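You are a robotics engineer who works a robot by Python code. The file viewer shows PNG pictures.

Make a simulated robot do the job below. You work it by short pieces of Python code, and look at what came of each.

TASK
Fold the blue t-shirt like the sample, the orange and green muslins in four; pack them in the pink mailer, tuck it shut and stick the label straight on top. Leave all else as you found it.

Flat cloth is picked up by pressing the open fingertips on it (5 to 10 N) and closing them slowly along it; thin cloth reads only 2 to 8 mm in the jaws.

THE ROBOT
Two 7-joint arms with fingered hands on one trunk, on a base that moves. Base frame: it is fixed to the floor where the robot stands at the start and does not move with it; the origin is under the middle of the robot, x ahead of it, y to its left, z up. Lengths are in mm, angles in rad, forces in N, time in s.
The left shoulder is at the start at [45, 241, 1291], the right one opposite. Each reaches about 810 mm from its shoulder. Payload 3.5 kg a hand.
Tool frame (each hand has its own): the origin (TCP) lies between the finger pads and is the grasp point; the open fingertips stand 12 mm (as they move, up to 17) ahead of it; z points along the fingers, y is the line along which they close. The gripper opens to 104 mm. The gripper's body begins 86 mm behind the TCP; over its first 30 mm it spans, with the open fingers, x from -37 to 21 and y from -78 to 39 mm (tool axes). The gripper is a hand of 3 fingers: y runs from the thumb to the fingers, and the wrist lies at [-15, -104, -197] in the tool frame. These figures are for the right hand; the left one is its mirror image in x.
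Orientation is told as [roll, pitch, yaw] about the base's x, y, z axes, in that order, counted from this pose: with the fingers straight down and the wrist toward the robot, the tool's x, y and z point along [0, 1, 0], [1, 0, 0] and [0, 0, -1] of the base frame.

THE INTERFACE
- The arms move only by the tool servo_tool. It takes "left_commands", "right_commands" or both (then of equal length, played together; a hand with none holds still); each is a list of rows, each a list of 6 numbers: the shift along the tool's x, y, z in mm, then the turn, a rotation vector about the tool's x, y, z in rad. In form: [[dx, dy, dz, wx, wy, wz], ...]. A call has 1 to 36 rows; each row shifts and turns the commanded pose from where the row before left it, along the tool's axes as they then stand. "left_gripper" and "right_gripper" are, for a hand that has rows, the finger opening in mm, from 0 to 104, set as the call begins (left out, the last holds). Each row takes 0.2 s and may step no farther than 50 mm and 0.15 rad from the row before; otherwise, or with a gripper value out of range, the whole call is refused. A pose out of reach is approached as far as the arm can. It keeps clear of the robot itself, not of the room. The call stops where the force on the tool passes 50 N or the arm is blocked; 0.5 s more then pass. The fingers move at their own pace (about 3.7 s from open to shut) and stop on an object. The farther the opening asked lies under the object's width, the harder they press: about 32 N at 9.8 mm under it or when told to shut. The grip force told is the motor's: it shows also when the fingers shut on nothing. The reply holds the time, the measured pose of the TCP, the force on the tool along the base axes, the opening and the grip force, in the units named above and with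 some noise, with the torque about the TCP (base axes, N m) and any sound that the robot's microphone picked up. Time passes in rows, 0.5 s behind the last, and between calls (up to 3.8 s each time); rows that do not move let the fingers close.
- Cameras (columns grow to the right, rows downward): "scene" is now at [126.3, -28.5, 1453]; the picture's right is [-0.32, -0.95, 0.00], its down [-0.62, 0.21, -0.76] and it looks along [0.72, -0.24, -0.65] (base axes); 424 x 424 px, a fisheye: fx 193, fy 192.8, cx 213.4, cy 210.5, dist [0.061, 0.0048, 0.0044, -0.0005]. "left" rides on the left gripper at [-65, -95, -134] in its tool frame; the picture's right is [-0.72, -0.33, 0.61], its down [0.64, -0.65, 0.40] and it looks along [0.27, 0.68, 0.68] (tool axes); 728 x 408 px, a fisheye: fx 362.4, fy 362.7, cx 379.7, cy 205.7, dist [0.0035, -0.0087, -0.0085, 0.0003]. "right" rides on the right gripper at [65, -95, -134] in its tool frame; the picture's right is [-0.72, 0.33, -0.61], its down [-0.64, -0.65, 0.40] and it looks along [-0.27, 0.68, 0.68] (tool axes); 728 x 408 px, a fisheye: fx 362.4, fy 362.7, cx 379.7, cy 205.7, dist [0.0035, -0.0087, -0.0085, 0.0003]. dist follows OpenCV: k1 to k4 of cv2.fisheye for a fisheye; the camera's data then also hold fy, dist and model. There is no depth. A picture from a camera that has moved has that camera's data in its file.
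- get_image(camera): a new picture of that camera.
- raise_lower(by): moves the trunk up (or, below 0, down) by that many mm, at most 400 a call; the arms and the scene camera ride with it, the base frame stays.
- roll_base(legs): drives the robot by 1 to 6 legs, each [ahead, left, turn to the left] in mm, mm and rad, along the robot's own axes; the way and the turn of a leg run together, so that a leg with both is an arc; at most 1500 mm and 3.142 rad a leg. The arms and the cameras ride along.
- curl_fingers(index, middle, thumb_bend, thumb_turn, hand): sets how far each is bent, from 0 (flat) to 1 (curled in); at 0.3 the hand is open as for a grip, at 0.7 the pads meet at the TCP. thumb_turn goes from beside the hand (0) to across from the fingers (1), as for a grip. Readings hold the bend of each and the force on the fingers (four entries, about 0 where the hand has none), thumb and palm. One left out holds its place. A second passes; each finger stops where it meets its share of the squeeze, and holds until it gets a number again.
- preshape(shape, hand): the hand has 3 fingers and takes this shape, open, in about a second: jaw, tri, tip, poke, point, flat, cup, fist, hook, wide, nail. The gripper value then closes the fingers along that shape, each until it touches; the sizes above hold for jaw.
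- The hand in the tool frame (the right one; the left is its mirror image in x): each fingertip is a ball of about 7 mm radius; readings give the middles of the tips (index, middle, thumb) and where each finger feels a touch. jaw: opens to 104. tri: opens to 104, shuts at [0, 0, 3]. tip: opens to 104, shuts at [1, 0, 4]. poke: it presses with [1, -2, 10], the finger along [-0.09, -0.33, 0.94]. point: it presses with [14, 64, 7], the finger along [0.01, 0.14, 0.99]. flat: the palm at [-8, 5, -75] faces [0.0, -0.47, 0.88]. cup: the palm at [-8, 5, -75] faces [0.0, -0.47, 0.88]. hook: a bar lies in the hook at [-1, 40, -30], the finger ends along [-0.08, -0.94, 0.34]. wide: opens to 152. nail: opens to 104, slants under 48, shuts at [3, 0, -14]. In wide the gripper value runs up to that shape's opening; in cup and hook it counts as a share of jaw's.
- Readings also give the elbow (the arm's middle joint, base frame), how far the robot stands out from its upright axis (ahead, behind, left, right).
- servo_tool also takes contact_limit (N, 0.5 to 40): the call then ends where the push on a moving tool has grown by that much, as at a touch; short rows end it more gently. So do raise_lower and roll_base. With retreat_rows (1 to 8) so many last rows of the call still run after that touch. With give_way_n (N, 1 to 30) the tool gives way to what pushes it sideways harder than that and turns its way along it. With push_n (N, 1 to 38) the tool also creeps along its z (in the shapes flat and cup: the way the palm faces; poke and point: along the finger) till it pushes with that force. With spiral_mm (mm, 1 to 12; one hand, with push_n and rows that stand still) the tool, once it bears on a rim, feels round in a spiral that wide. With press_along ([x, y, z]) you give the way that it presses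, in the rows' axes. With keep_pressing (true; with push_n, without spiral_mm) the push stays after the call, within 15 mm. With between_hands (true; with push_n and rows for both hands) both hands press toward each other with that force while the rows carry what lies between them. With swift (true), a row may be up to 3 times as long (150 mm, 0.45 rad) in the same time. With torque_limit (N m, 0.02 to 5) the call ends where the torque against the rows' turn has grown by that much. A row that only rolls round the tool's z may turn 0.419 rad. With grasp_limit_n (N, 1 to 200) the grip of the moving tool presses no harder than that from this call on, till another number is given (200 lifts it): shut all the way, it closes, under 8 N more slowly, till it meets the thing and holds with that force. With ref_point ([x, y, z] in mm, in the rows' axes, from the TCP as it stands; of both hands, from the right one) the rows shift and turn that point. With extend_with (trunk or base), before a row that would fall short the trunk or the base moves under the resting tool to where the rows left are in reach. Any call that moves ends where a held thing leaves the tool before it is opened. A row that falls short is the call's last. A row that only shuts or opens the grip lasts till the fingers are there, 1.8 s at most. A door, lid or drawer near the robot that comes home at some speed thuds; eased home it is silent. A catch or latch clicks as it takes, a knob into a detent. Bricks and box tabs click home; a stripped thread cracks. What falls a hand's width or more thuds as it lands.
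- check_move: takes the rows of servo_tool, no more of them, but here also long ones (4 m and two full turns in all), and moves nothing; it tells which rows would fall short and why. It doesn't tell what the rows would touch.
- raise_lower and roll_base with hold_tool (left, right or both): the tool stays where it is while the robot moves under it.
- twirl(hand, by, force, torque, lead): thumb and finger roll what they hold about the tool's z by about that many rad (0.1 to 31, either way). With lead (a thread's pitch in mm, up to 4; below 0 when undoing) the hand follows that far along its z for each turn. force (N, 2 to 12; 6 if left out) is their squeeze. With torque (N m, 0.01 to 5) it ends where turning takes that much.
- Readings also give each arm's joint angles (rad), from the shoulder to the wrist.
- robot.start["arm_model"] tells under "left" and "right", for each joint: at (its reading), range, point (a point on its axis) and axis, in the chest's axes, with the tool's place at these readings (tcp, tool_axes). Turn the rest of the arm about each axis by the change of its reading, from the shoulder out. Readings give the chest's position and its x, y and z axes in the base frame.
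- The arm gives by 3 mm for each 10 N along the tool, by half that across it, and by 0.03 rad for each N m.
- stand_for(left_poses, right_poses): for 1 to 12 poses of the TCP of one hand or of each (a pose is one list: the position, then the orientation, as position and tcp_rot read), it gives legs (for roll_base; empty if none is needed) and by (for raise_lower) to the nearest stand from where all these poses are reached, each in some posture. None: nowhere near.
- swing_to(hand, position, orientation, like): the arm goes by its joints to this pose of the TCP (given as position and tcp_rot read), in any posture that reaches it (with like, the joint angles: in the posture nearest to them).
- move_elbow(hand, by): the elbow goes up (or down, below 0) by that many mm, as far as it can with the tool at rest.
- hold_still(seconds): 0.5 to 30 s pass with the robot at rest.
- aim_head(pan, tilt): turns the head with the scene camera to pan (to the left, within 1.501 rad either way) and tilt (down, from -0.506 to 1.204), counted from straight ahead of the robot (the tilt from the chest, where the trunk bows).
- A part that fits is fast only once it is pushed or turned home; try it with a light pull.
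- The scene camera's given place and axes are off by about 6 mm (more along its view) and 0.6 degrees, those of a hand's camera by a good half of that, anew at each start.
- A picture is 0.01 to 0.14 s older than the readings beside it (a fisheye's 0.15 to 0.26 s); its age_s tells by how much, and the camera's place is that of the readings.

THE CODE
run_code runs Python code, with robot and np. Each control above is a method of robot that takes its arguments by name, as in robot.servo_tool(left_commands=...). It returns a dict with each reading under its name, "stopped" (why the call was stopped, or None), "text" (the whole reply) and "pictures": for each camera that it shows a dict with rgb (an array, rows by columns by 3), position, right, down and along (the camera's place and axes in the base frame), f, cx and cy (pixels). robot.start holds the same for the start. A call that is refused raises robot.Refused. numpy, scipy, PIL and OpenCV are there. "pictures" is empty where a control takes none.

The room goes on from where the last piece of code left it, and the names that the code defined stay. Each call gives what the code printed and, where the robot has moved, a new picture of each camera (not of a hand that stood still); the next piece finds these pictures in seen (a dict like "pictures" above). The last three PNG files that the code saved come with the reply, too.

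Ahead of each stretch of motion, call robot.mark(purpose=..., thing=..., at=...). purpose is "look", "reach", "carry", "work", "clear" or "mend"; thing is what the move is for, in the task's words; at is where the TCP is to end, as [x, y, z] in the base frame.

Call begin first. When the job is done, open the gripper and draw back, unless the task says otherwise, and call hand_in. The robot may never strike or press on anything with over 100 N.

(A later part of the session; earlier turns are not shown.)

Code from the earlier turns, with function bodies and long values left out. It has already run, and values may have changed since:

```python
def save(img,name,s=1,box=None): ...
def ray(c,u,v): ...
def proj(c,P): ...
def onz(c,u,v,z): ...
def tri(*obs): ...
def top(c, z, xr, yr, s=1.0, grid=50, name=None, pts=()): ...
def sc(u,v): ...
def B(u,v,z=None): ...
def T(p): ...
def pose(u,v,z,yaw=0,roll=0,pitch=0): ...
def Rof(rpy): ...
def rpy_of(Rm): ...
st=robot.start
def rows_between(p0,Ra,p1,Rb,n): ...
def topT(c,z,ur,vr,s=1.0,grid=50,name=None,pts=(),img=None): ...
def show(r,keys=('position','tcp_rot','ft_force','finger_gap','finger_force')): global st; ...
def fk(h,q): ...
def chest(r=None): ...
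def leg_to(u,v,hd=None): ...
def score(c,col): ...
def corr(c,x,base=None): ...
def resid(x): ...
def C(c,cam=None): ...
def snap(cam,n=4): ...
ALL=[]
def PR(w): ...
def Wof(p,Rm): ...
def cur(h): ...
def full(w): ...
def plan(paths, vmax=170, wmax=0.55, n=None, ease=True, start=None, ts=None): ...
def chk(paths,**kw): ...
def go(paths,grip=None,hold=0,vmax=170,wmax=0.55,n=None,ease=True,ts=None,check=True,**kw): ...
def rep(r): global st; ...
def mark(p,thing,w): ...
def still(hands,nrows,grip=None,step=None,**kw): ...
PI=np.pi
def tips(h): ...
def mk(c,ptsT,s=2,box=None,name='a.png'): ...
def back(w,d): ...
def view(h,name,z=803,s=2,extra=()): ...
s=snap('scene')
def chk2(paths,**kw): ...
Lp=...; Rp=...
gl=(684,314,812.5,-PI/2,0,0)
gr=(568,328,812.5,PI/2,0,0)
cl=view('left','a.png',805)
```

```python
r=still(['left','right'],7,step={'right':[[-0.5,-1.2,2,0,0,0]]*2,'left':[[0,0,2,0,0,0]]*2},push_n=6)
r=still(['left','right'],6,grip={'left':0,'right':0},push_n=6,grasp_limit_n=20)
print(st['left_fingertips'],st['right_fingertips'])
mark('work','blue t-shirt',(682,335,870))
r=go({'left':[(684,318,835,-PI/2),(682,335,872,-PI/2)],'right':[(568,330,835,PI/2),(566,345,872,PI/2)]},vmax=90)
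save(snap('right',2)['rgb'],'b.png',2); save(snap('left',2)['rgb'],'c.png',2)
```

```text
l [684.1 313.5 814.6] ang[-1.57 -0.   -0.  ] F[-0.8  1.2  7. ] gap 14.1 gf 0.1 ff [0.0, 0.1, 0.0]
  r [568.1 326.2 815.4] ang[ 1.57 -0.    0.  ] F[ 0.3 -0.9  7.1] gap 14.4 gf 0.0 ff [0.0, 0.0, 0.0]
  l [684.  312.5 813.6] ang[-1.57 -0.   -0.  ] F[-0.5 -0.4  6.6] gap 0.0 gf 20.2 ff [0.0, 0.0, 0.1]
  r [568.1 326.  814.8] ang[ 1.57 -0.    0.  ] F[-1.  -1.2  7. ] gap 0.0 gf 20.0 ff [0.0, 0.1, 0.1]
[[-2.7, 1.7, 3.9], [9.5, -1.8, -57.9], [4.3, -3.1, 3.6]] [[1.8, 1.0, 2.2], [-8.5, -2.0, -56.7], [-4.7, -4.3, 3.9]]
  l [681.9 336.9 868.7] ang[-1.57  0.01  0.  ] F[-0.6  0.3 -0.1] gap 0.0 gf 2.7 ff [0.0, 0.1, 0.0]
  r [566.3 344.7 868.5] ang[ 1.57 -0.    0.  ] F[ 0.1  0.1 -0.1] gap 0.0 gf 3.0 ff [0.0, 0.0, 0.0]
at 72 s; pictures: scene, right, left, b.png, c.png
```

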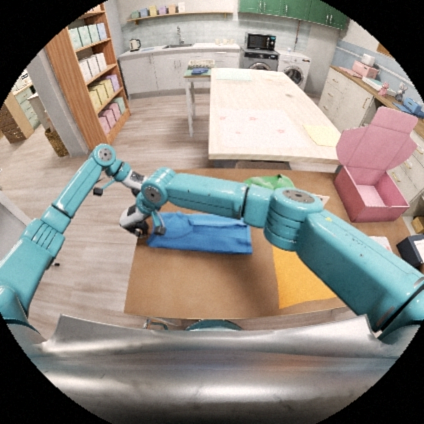

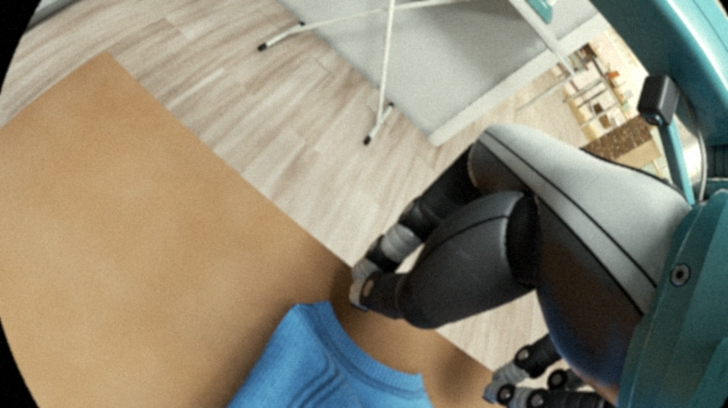

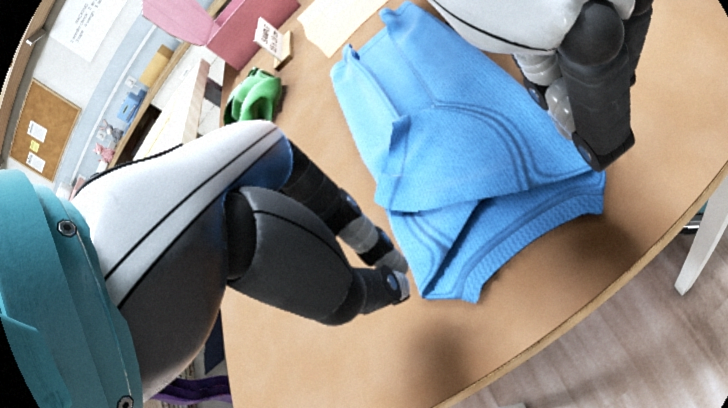

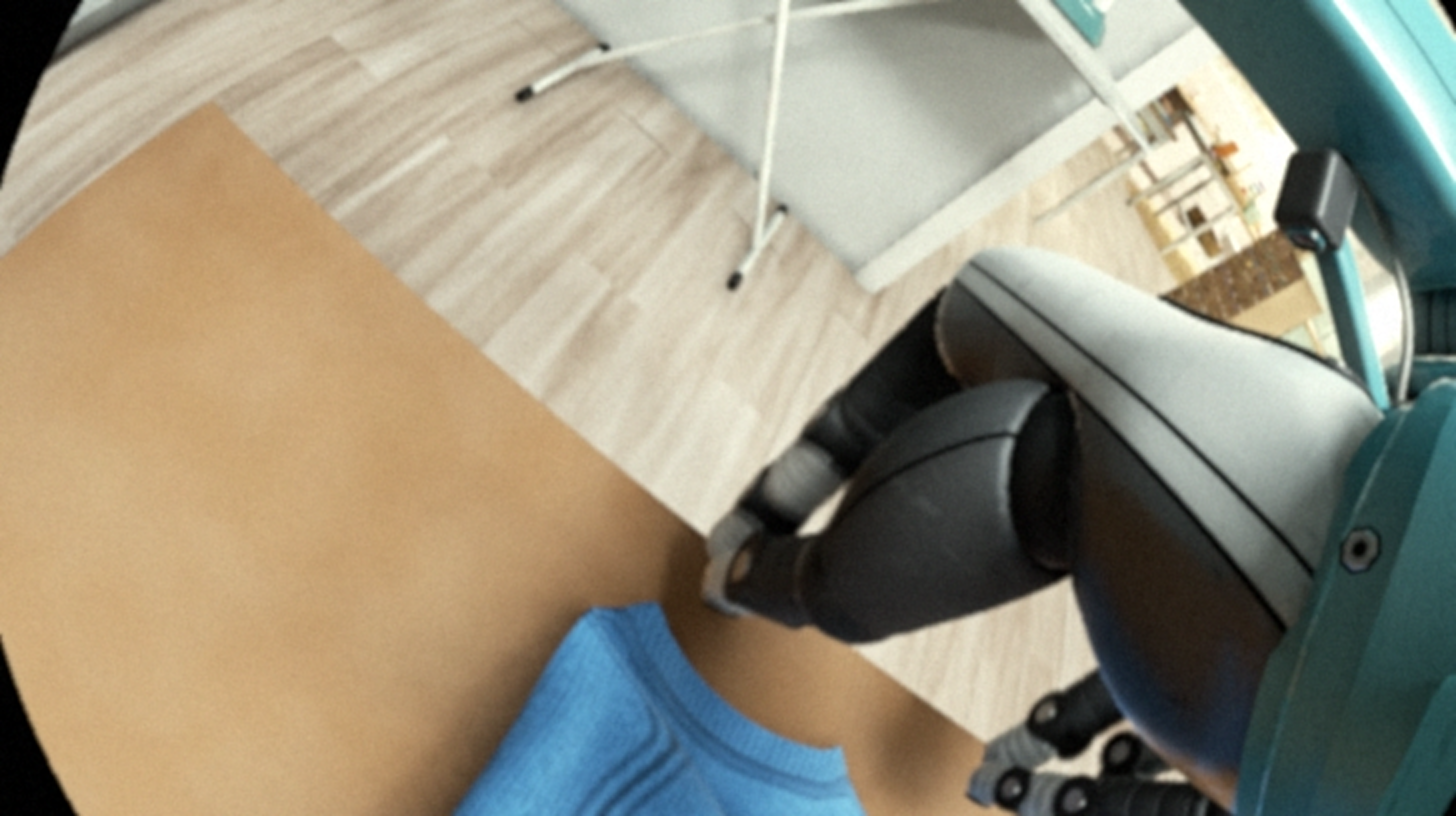

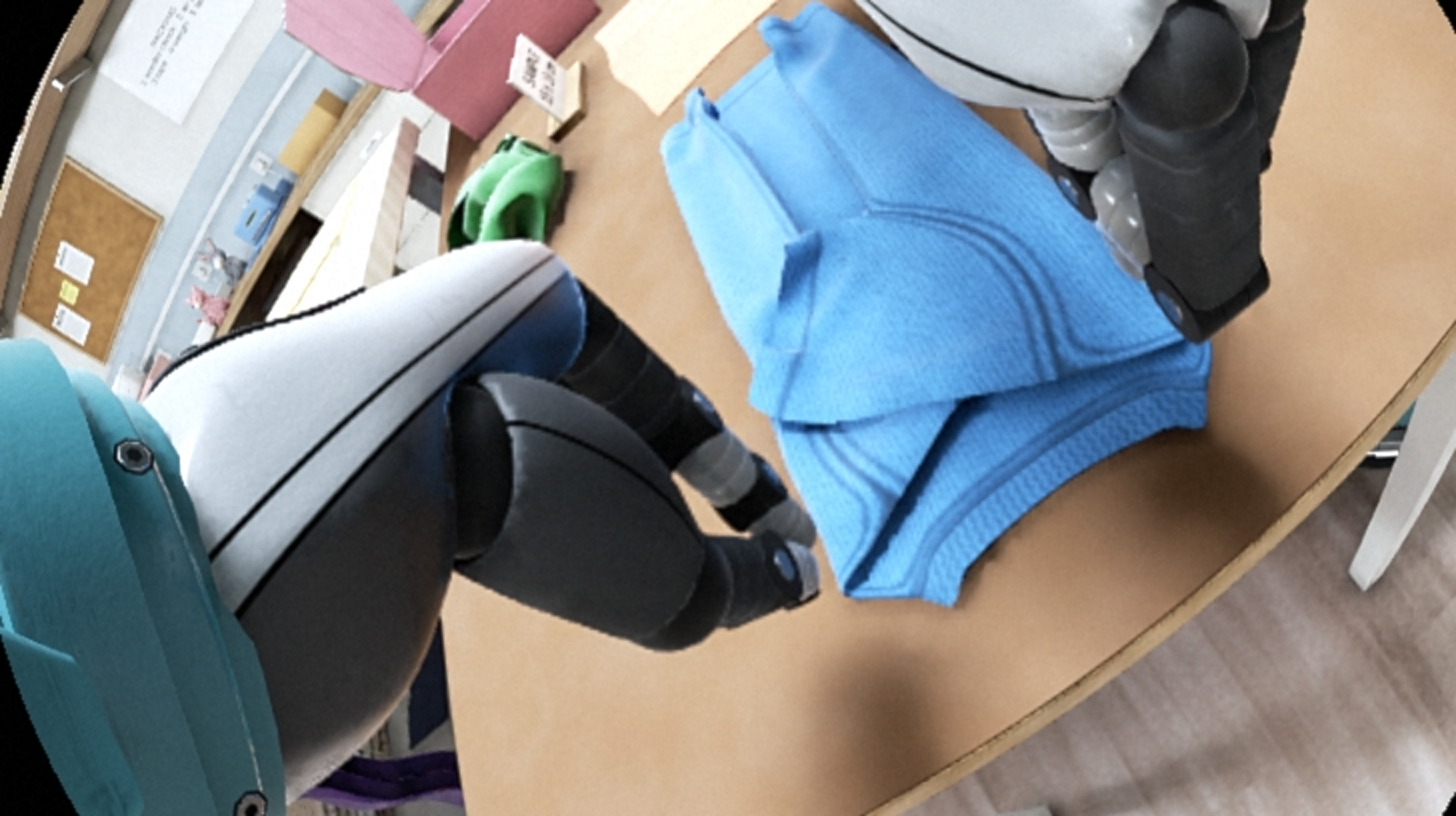

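```python
cl=C(ALL[-1]); topT(cl,805,(520,730),(200,380),4,grid=25,name='a.png')
cr=C(ALL[-2]); topT(cr,805,(520,730),(200,380),4,grid=25,name='b.png')
```

```text
at 72 s; pictures: a.png, b.png
```

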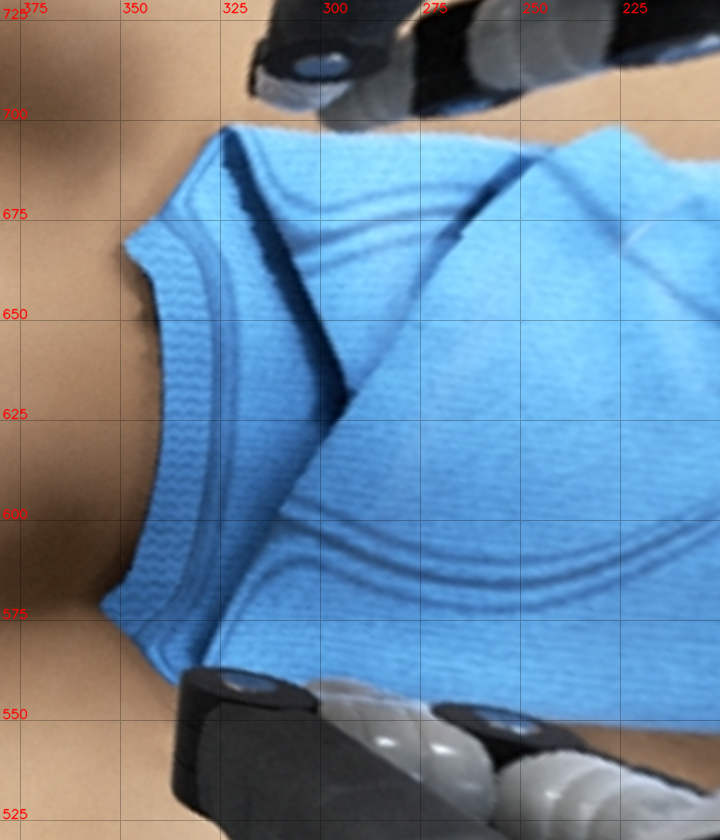

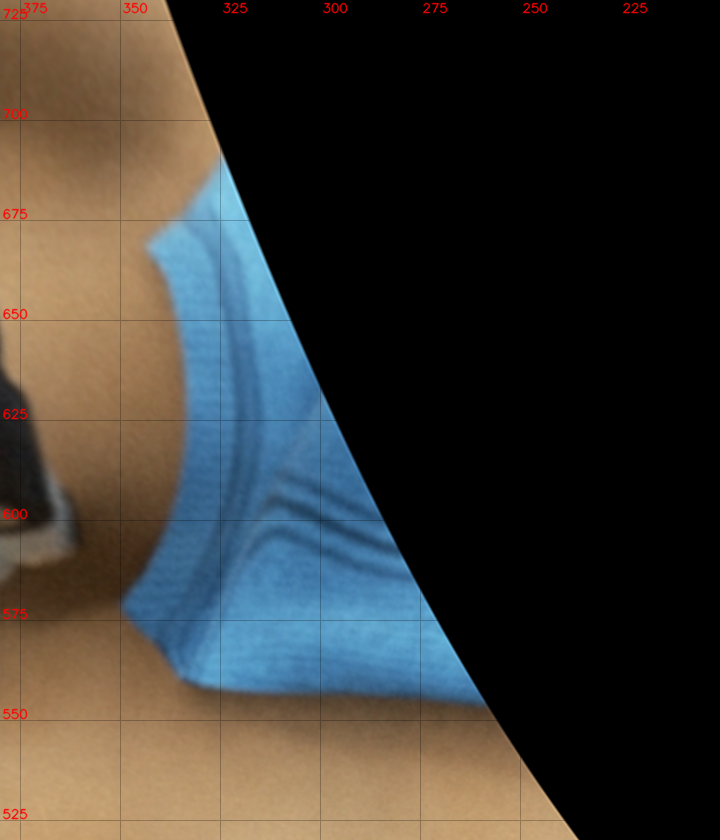

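```python
gl=(682,305,814,-PI/2,0,0); gr=(572,318,814,PI/2,0,0)
mark('mend','blue t-shirt',gl)
r=go({'left':[back(gl,28),back(gl,9)],'right':[back(gr,28),back(gr,9)]},grip={'left':29,'right':29},vmax=80)
r=still(['left','right'],6,step={'right':[[0,0,2,0,0,0]],'left':[[0,0,2,0,0,0]]},push_n=7)
r=still(['left','right'],8,grip={'left':0,'right':0},push_n=7,grasp_limit_n=14)
print(st['left_fingertips'],st['right_fingertips'])
save(snap('right',2)['rgb'],'b.png',2); save(snap('left',2)['rgb'],'c.png',2)
```

```text
l [682.5 304.7 823. ] ang[-1.57 -0.    0.  ] F[-0.2  1.1 -0.1] gap 30.4 gf 0.1 ff [0.0, 0.1, 0.1]
  r [572.  317.  822.9] ang[ 1.57  0.01 -0.01] F[0.2 0.3 0.4] gap 29.6 gf 0.1 ff [0.0, 0.0, 0.0]
  l [682.3 303.3 814.2] ang[-1.57 -0.01 -0.01] F[-1.   0.9  5.2] gap 30.4 gf 0.1 ff [0.0, 0.1, 0.0]
  r [571.7 318.8 813.8] ang[ 1.57  0.   -0.01] F[ 0.1 -0.5  6.4] gap 22.4 gf 1.6 ff [0.0, 0.0, 0.0]
  l [683.  302.6 814.9] ang[-1.57 -0.01 -0.01] F[-0.9 -0.9  6.6] gap 0.0 gf 13.9 ff [0.1, 0.0, 0.0]
  r [571.2 318.4 813.1] ang[ 1.57  0.   -0.01] F[-0.5 -0.8  7.1] gap 11.0 gf 13.8 ff [0.0, 0.0, 0.0]
[[-0.5, 7.3, 5.1], [9.0, -2.1, -58.8], [0.2, -6.6, 4.0]] [[0.5, 7.0, 1.8], [-7.7, -2.0, -59.0], [0.2, -8.4, 1.5]]
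at 79 s; pictures: scene, right, left, b.png, c.png
```

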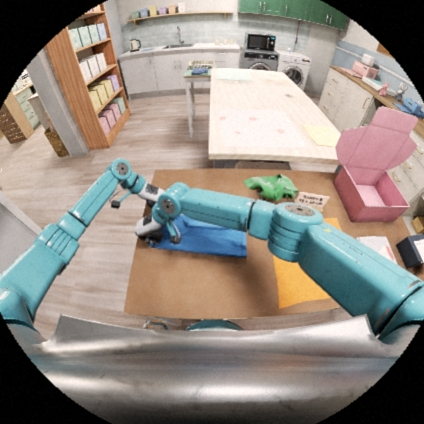

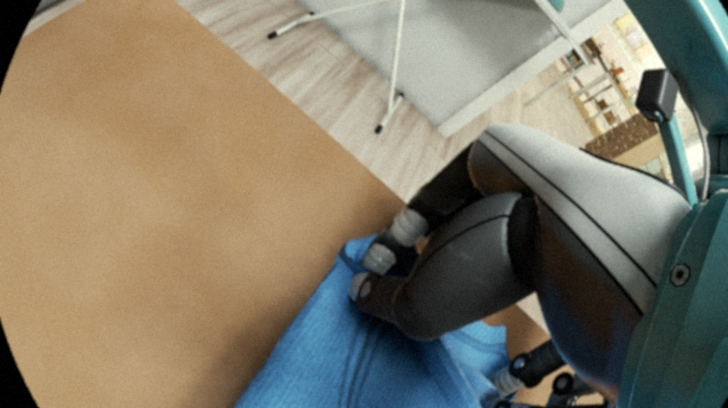

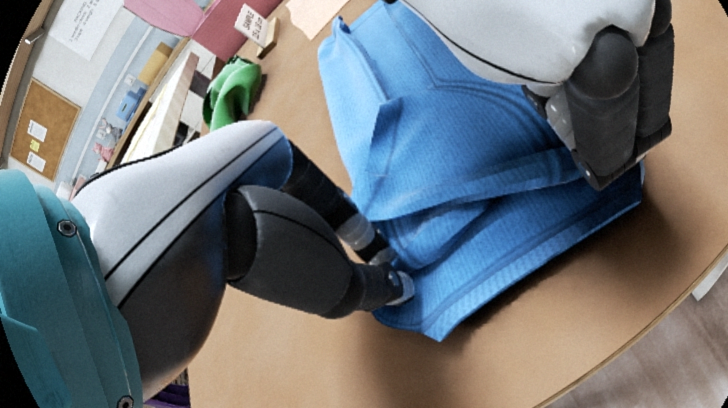

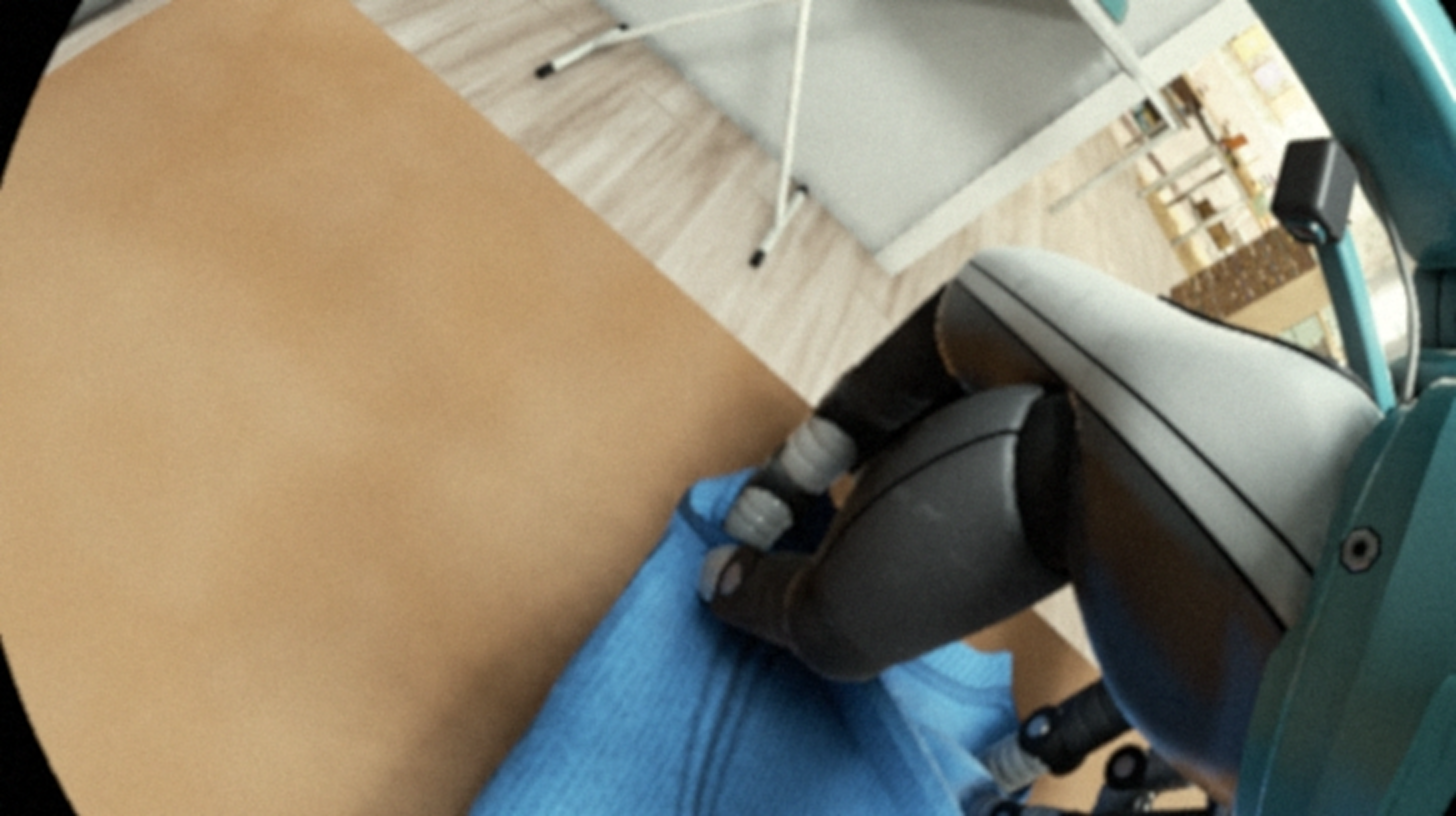

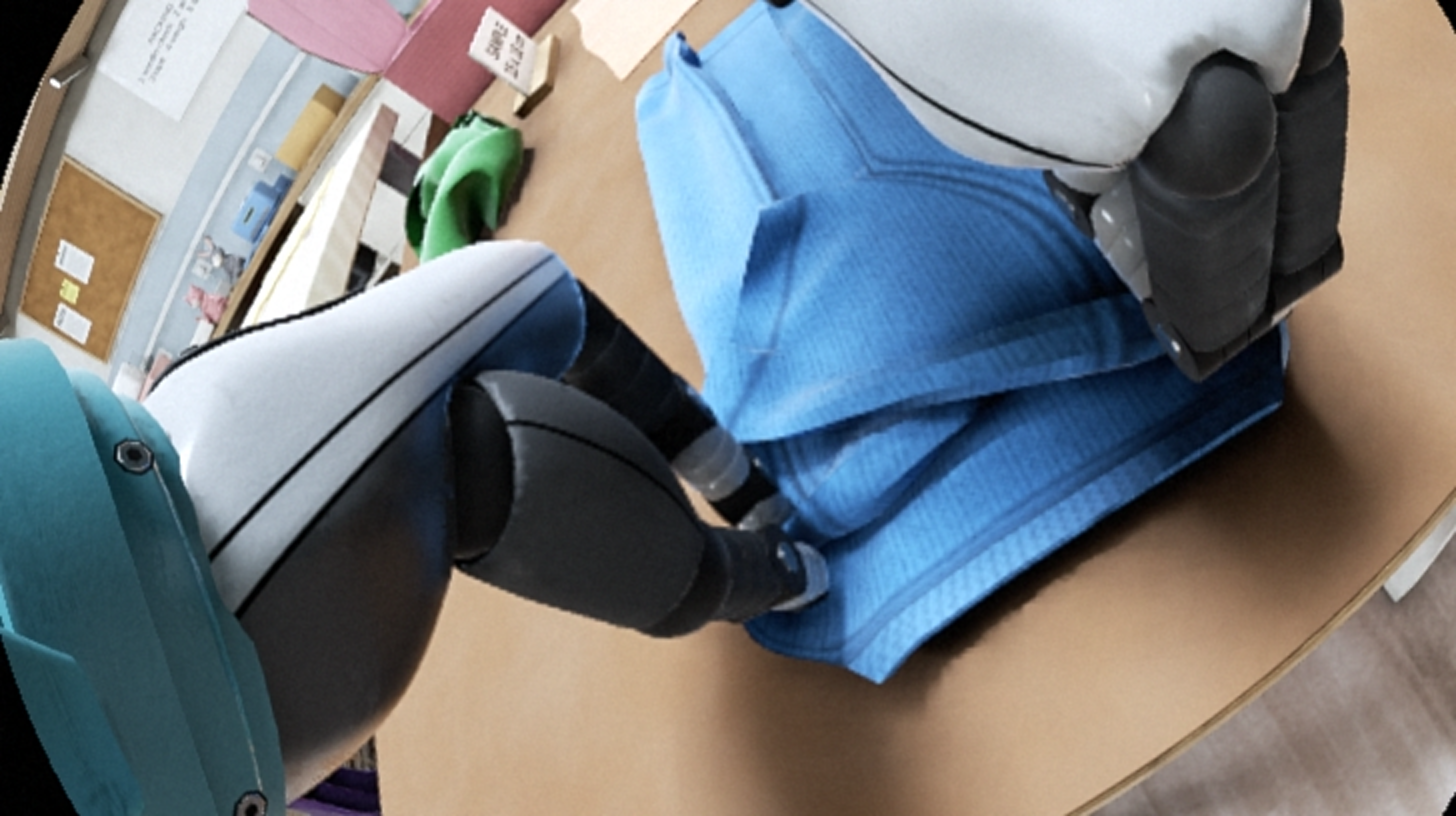

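```python
mark('work','blue t-shirt',(682,325,870))
r=go({'left':[(683,307,838,-PI/2),(682,325,875,-PI/2)],'right':[(571,322,838,PI/2),(569,338,875,PI/2)]},vmax=90)
save(snap('right',2)['rgb'],'b.png',2); save(snap('left',2)['rgb'],'c.png',2)
```

```text
l [681.9 326.4 870.9] ang[-1.58  0.    0.01] F[-0.7  0.5 -0.5] gap 0.0 gf 14.2 ff [0.0, 0.1, 0.0]
  r [569.6 337.1 871.5] ang[1.57 0.   0.  ] F[ 0.1 -0.3 -0.4] gap 10.6 gf 13.8 ff [0.0, 0.0, 0.0]
at 82 s; pictures: scene, right, left, b.png, c.png
```

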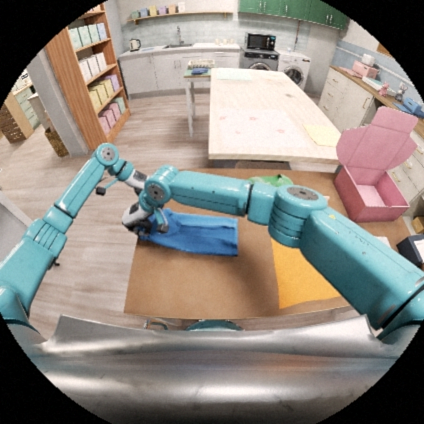

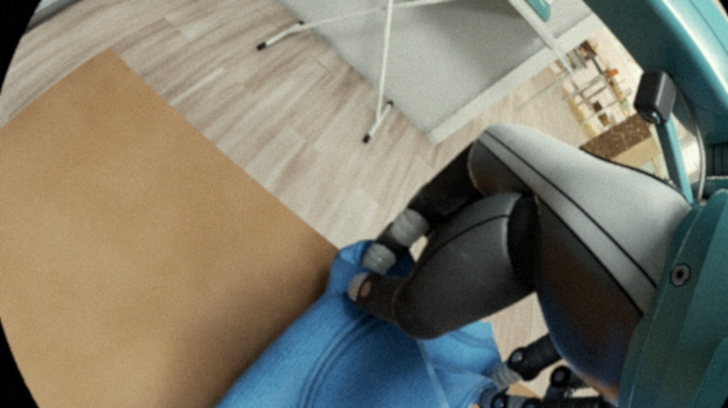

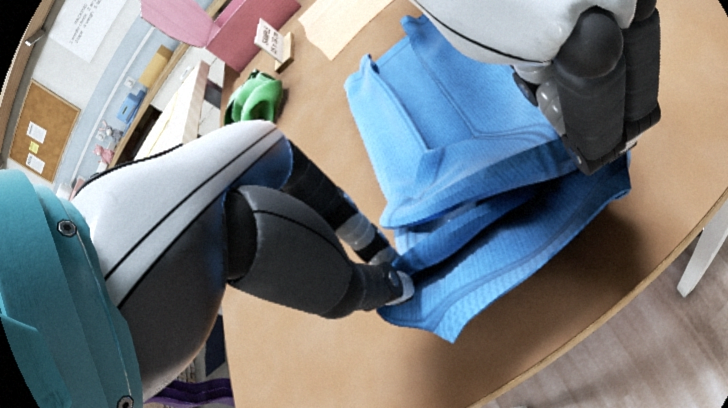

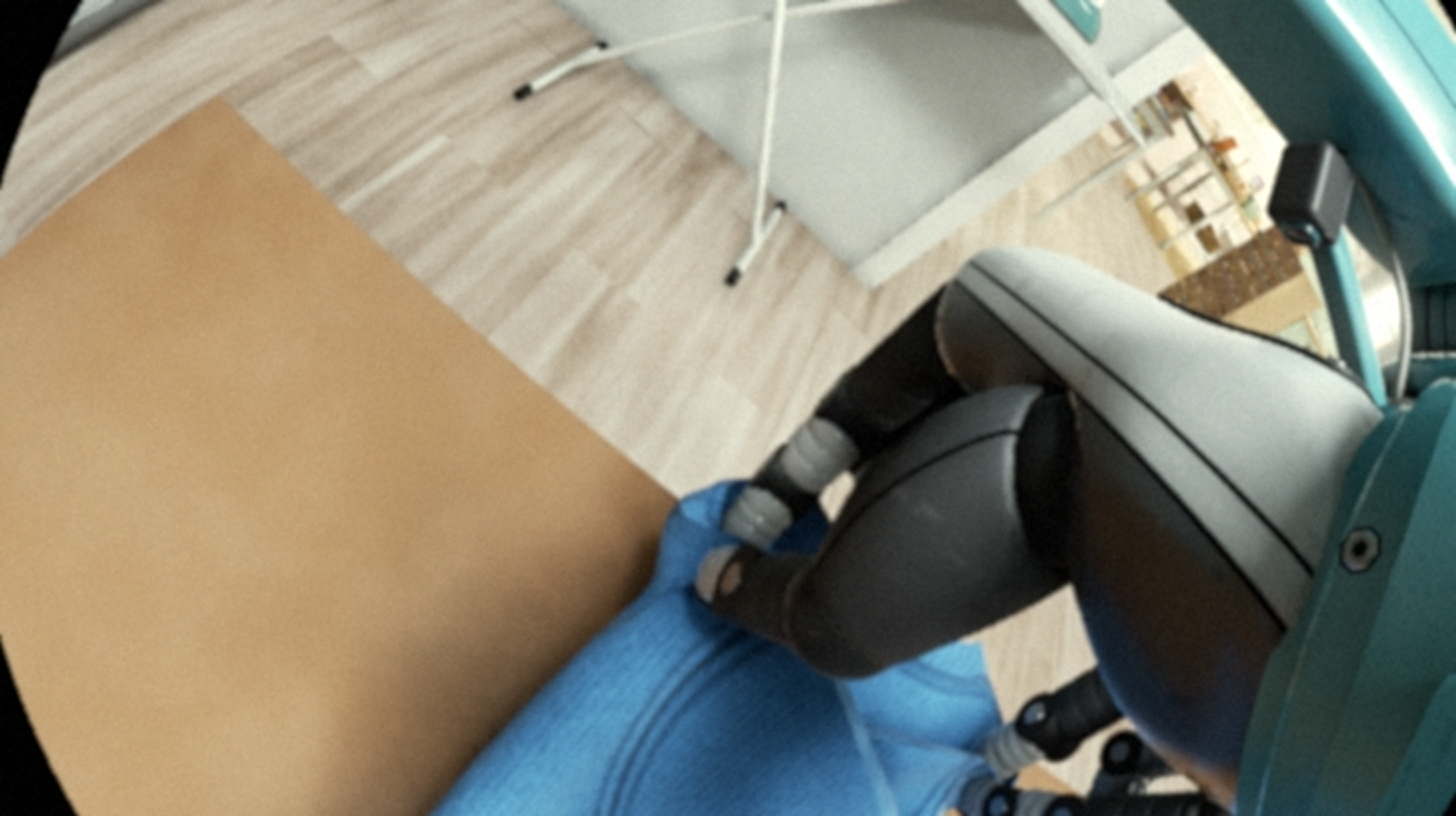

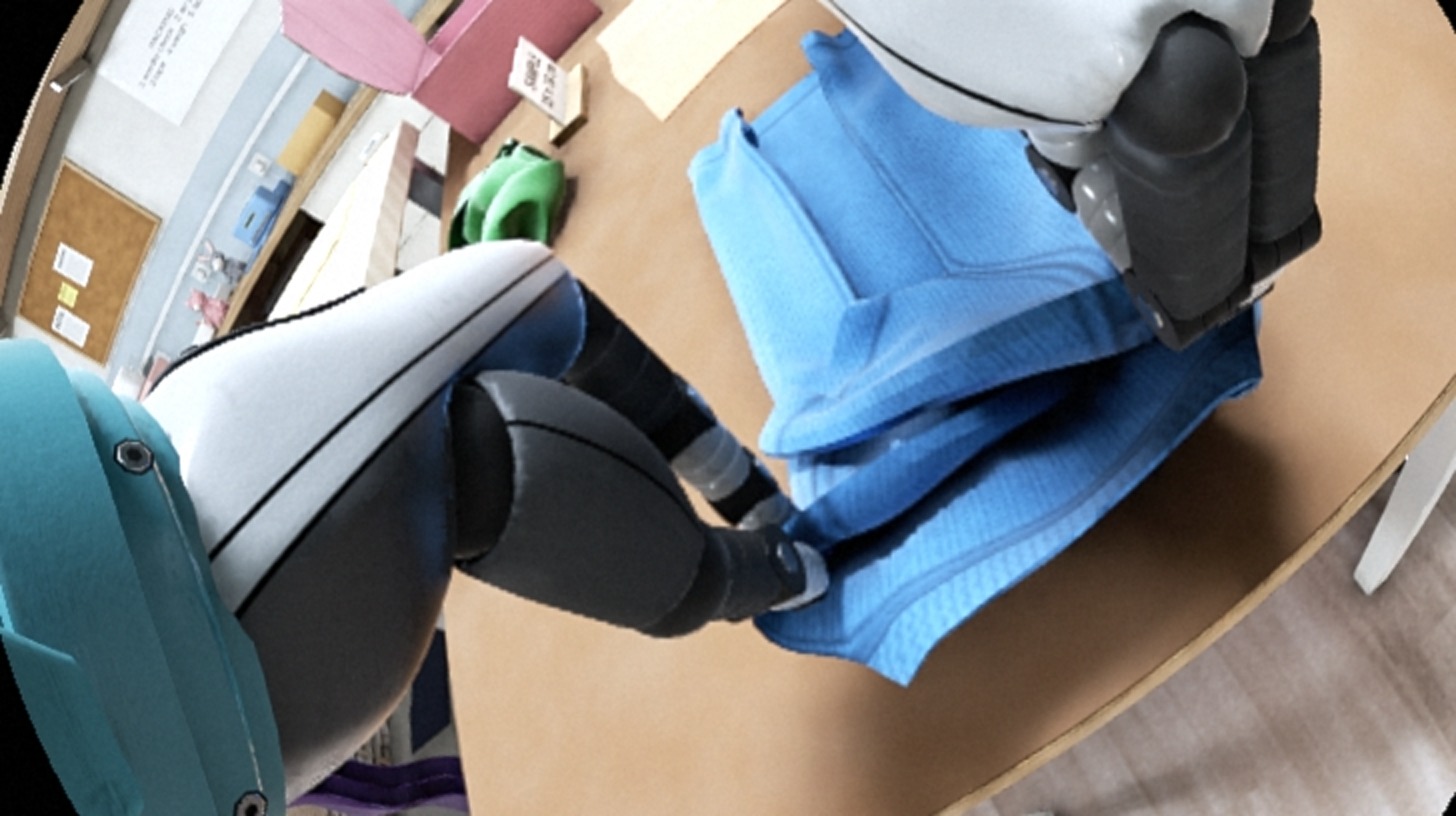

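```python
mark('work','blue t-shirt',(680,376,960))
r=go({'left':[(680,374,960,-PI/2)],'right':[(568,386,960,PI/2)]},vmax=110)
s=snap('scene'); a=topT(s,804,(440,800),(0,400),2,name='a.png')
cl=snap('left',2); save(cl['rgb'],'c.png',2); cr=snap('right',2); topT(cl,804,(480,760),(100,400),3,name='b.png')
```

```text
l [679.4 374.2 960.2] ang[-1.57  0.   -0.  ] F[-0.1  0.1 -0.8] gap 0.0 gf 13.6 ff [0.0, 0.1, 0.1]
  r [568.  386.9 960.1] ang[ 1.57 -0.   -0.  ] F[ 0.1 -0.  -0.4] gap 10.6 gf 14.2 ff [0.1, 0.0, 0.0]
at 87 s; pictures: scene, right, left, a.png, c.png, b.png
```

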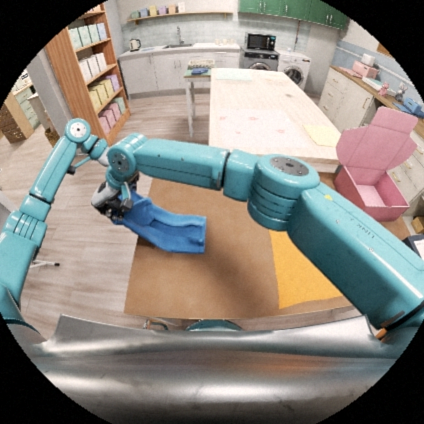

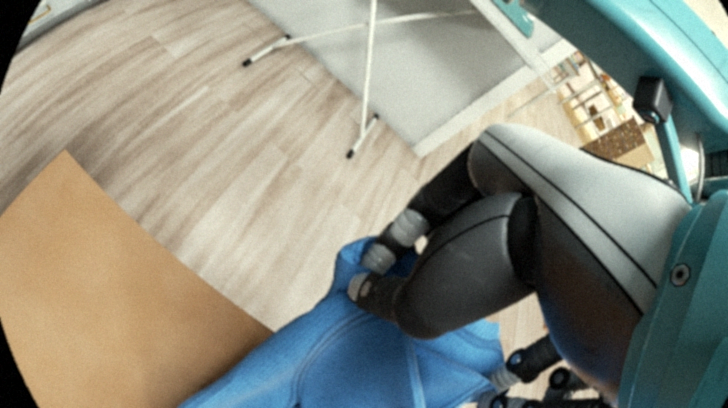

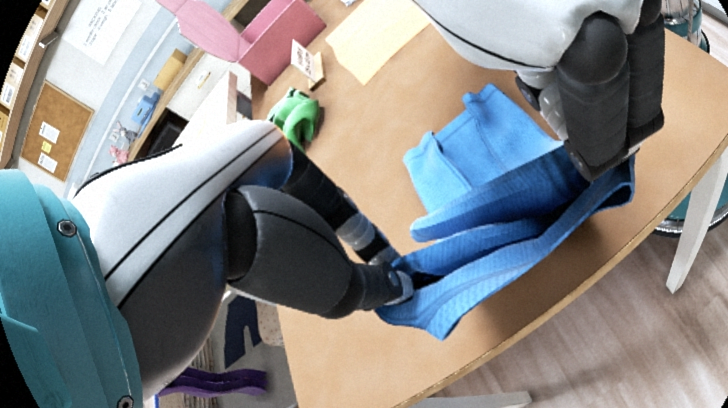

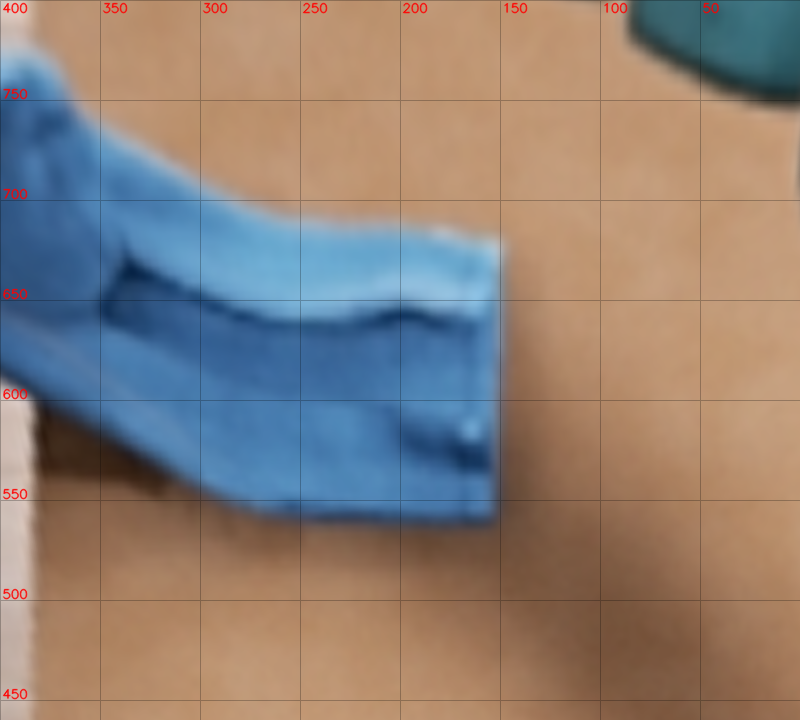

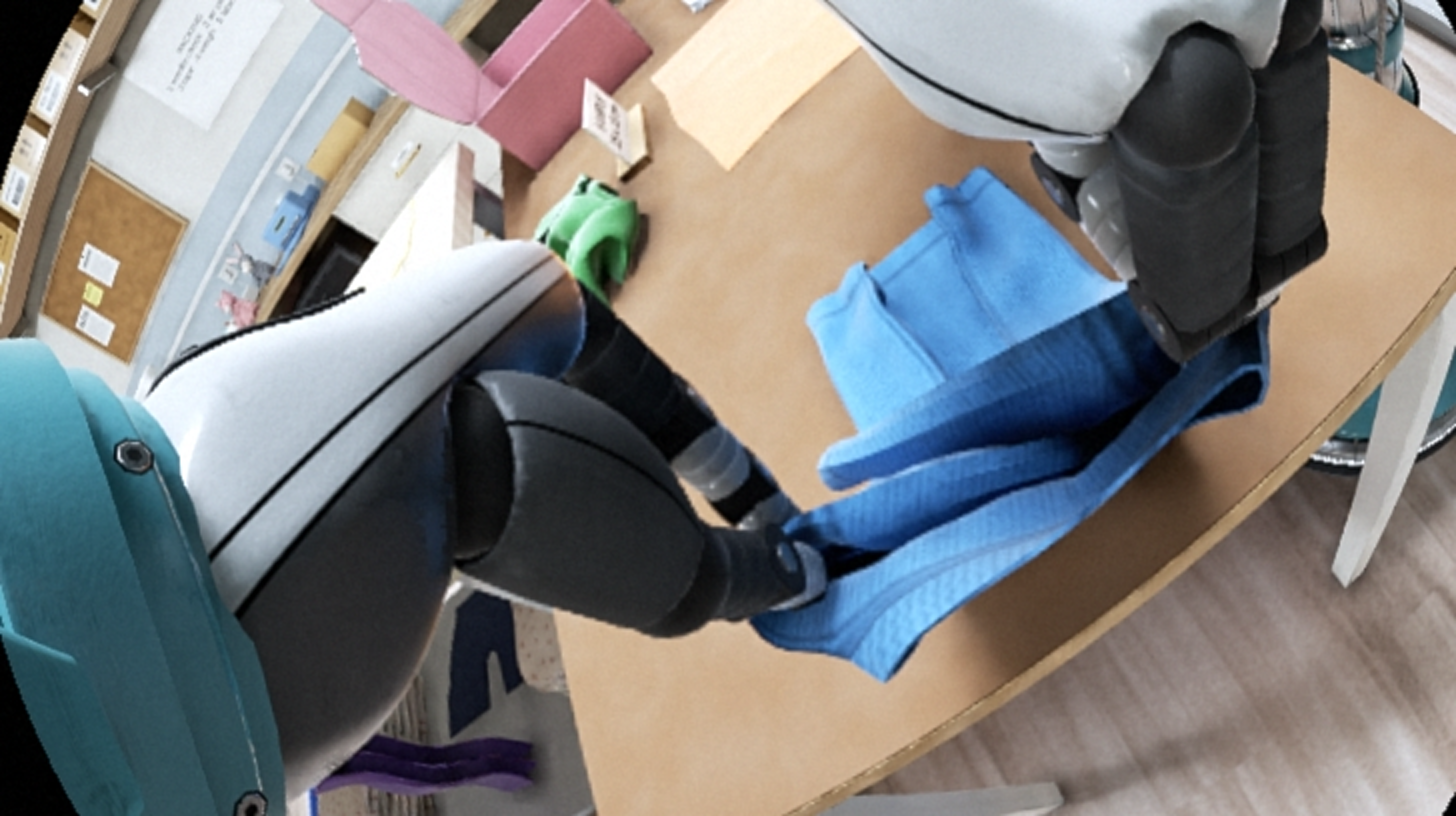

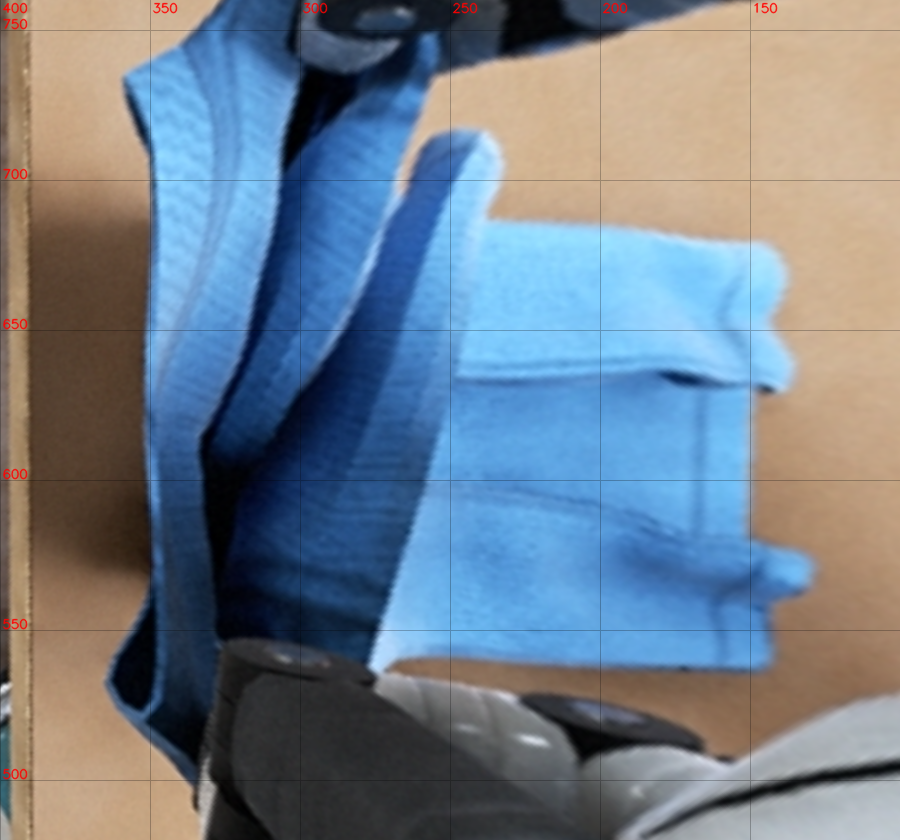

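```python
Lp=[(678,372,996,-PI/2),(674,352,935,-PI/2,0,.1),(671,305,912,-PI/2,0,.35)]
Rp=[(566,384,996,PI/2),(562,358,940,PI/2,0,.1),(559,303,915,PI/2,0,.35)]
mark('work','blue t-shirt',(668,260,848))
r=go({'left':Lp,'right':Rp},vmax=100)
s=snap('scene'); a=topT(s,804,(440,800),(0,400),2,name='a.png')
cl=snap('left',2); save(cl['rgb'],'c.png',2); cr=snap('right',2); save(cr['rgb'],'b.png',2)
```

```text
l [670.8 305.1 911.7] ang[-1.57 -0.01  0.35] F[-0.7 -1.2 -1.3] gap 0.0 gf 14.3 ff [0.1, 0.0, 0.0]
  r [559.1 302.3 914.6] ang[1.57 0.01 0.35] F[ 1.   0.3 -0.1] gap 10.6 gf 13.9 ff [0.0, 0.1, 0.0]
at 92 s; pictures: scene, right, left, a.png, c.png, b.png
```

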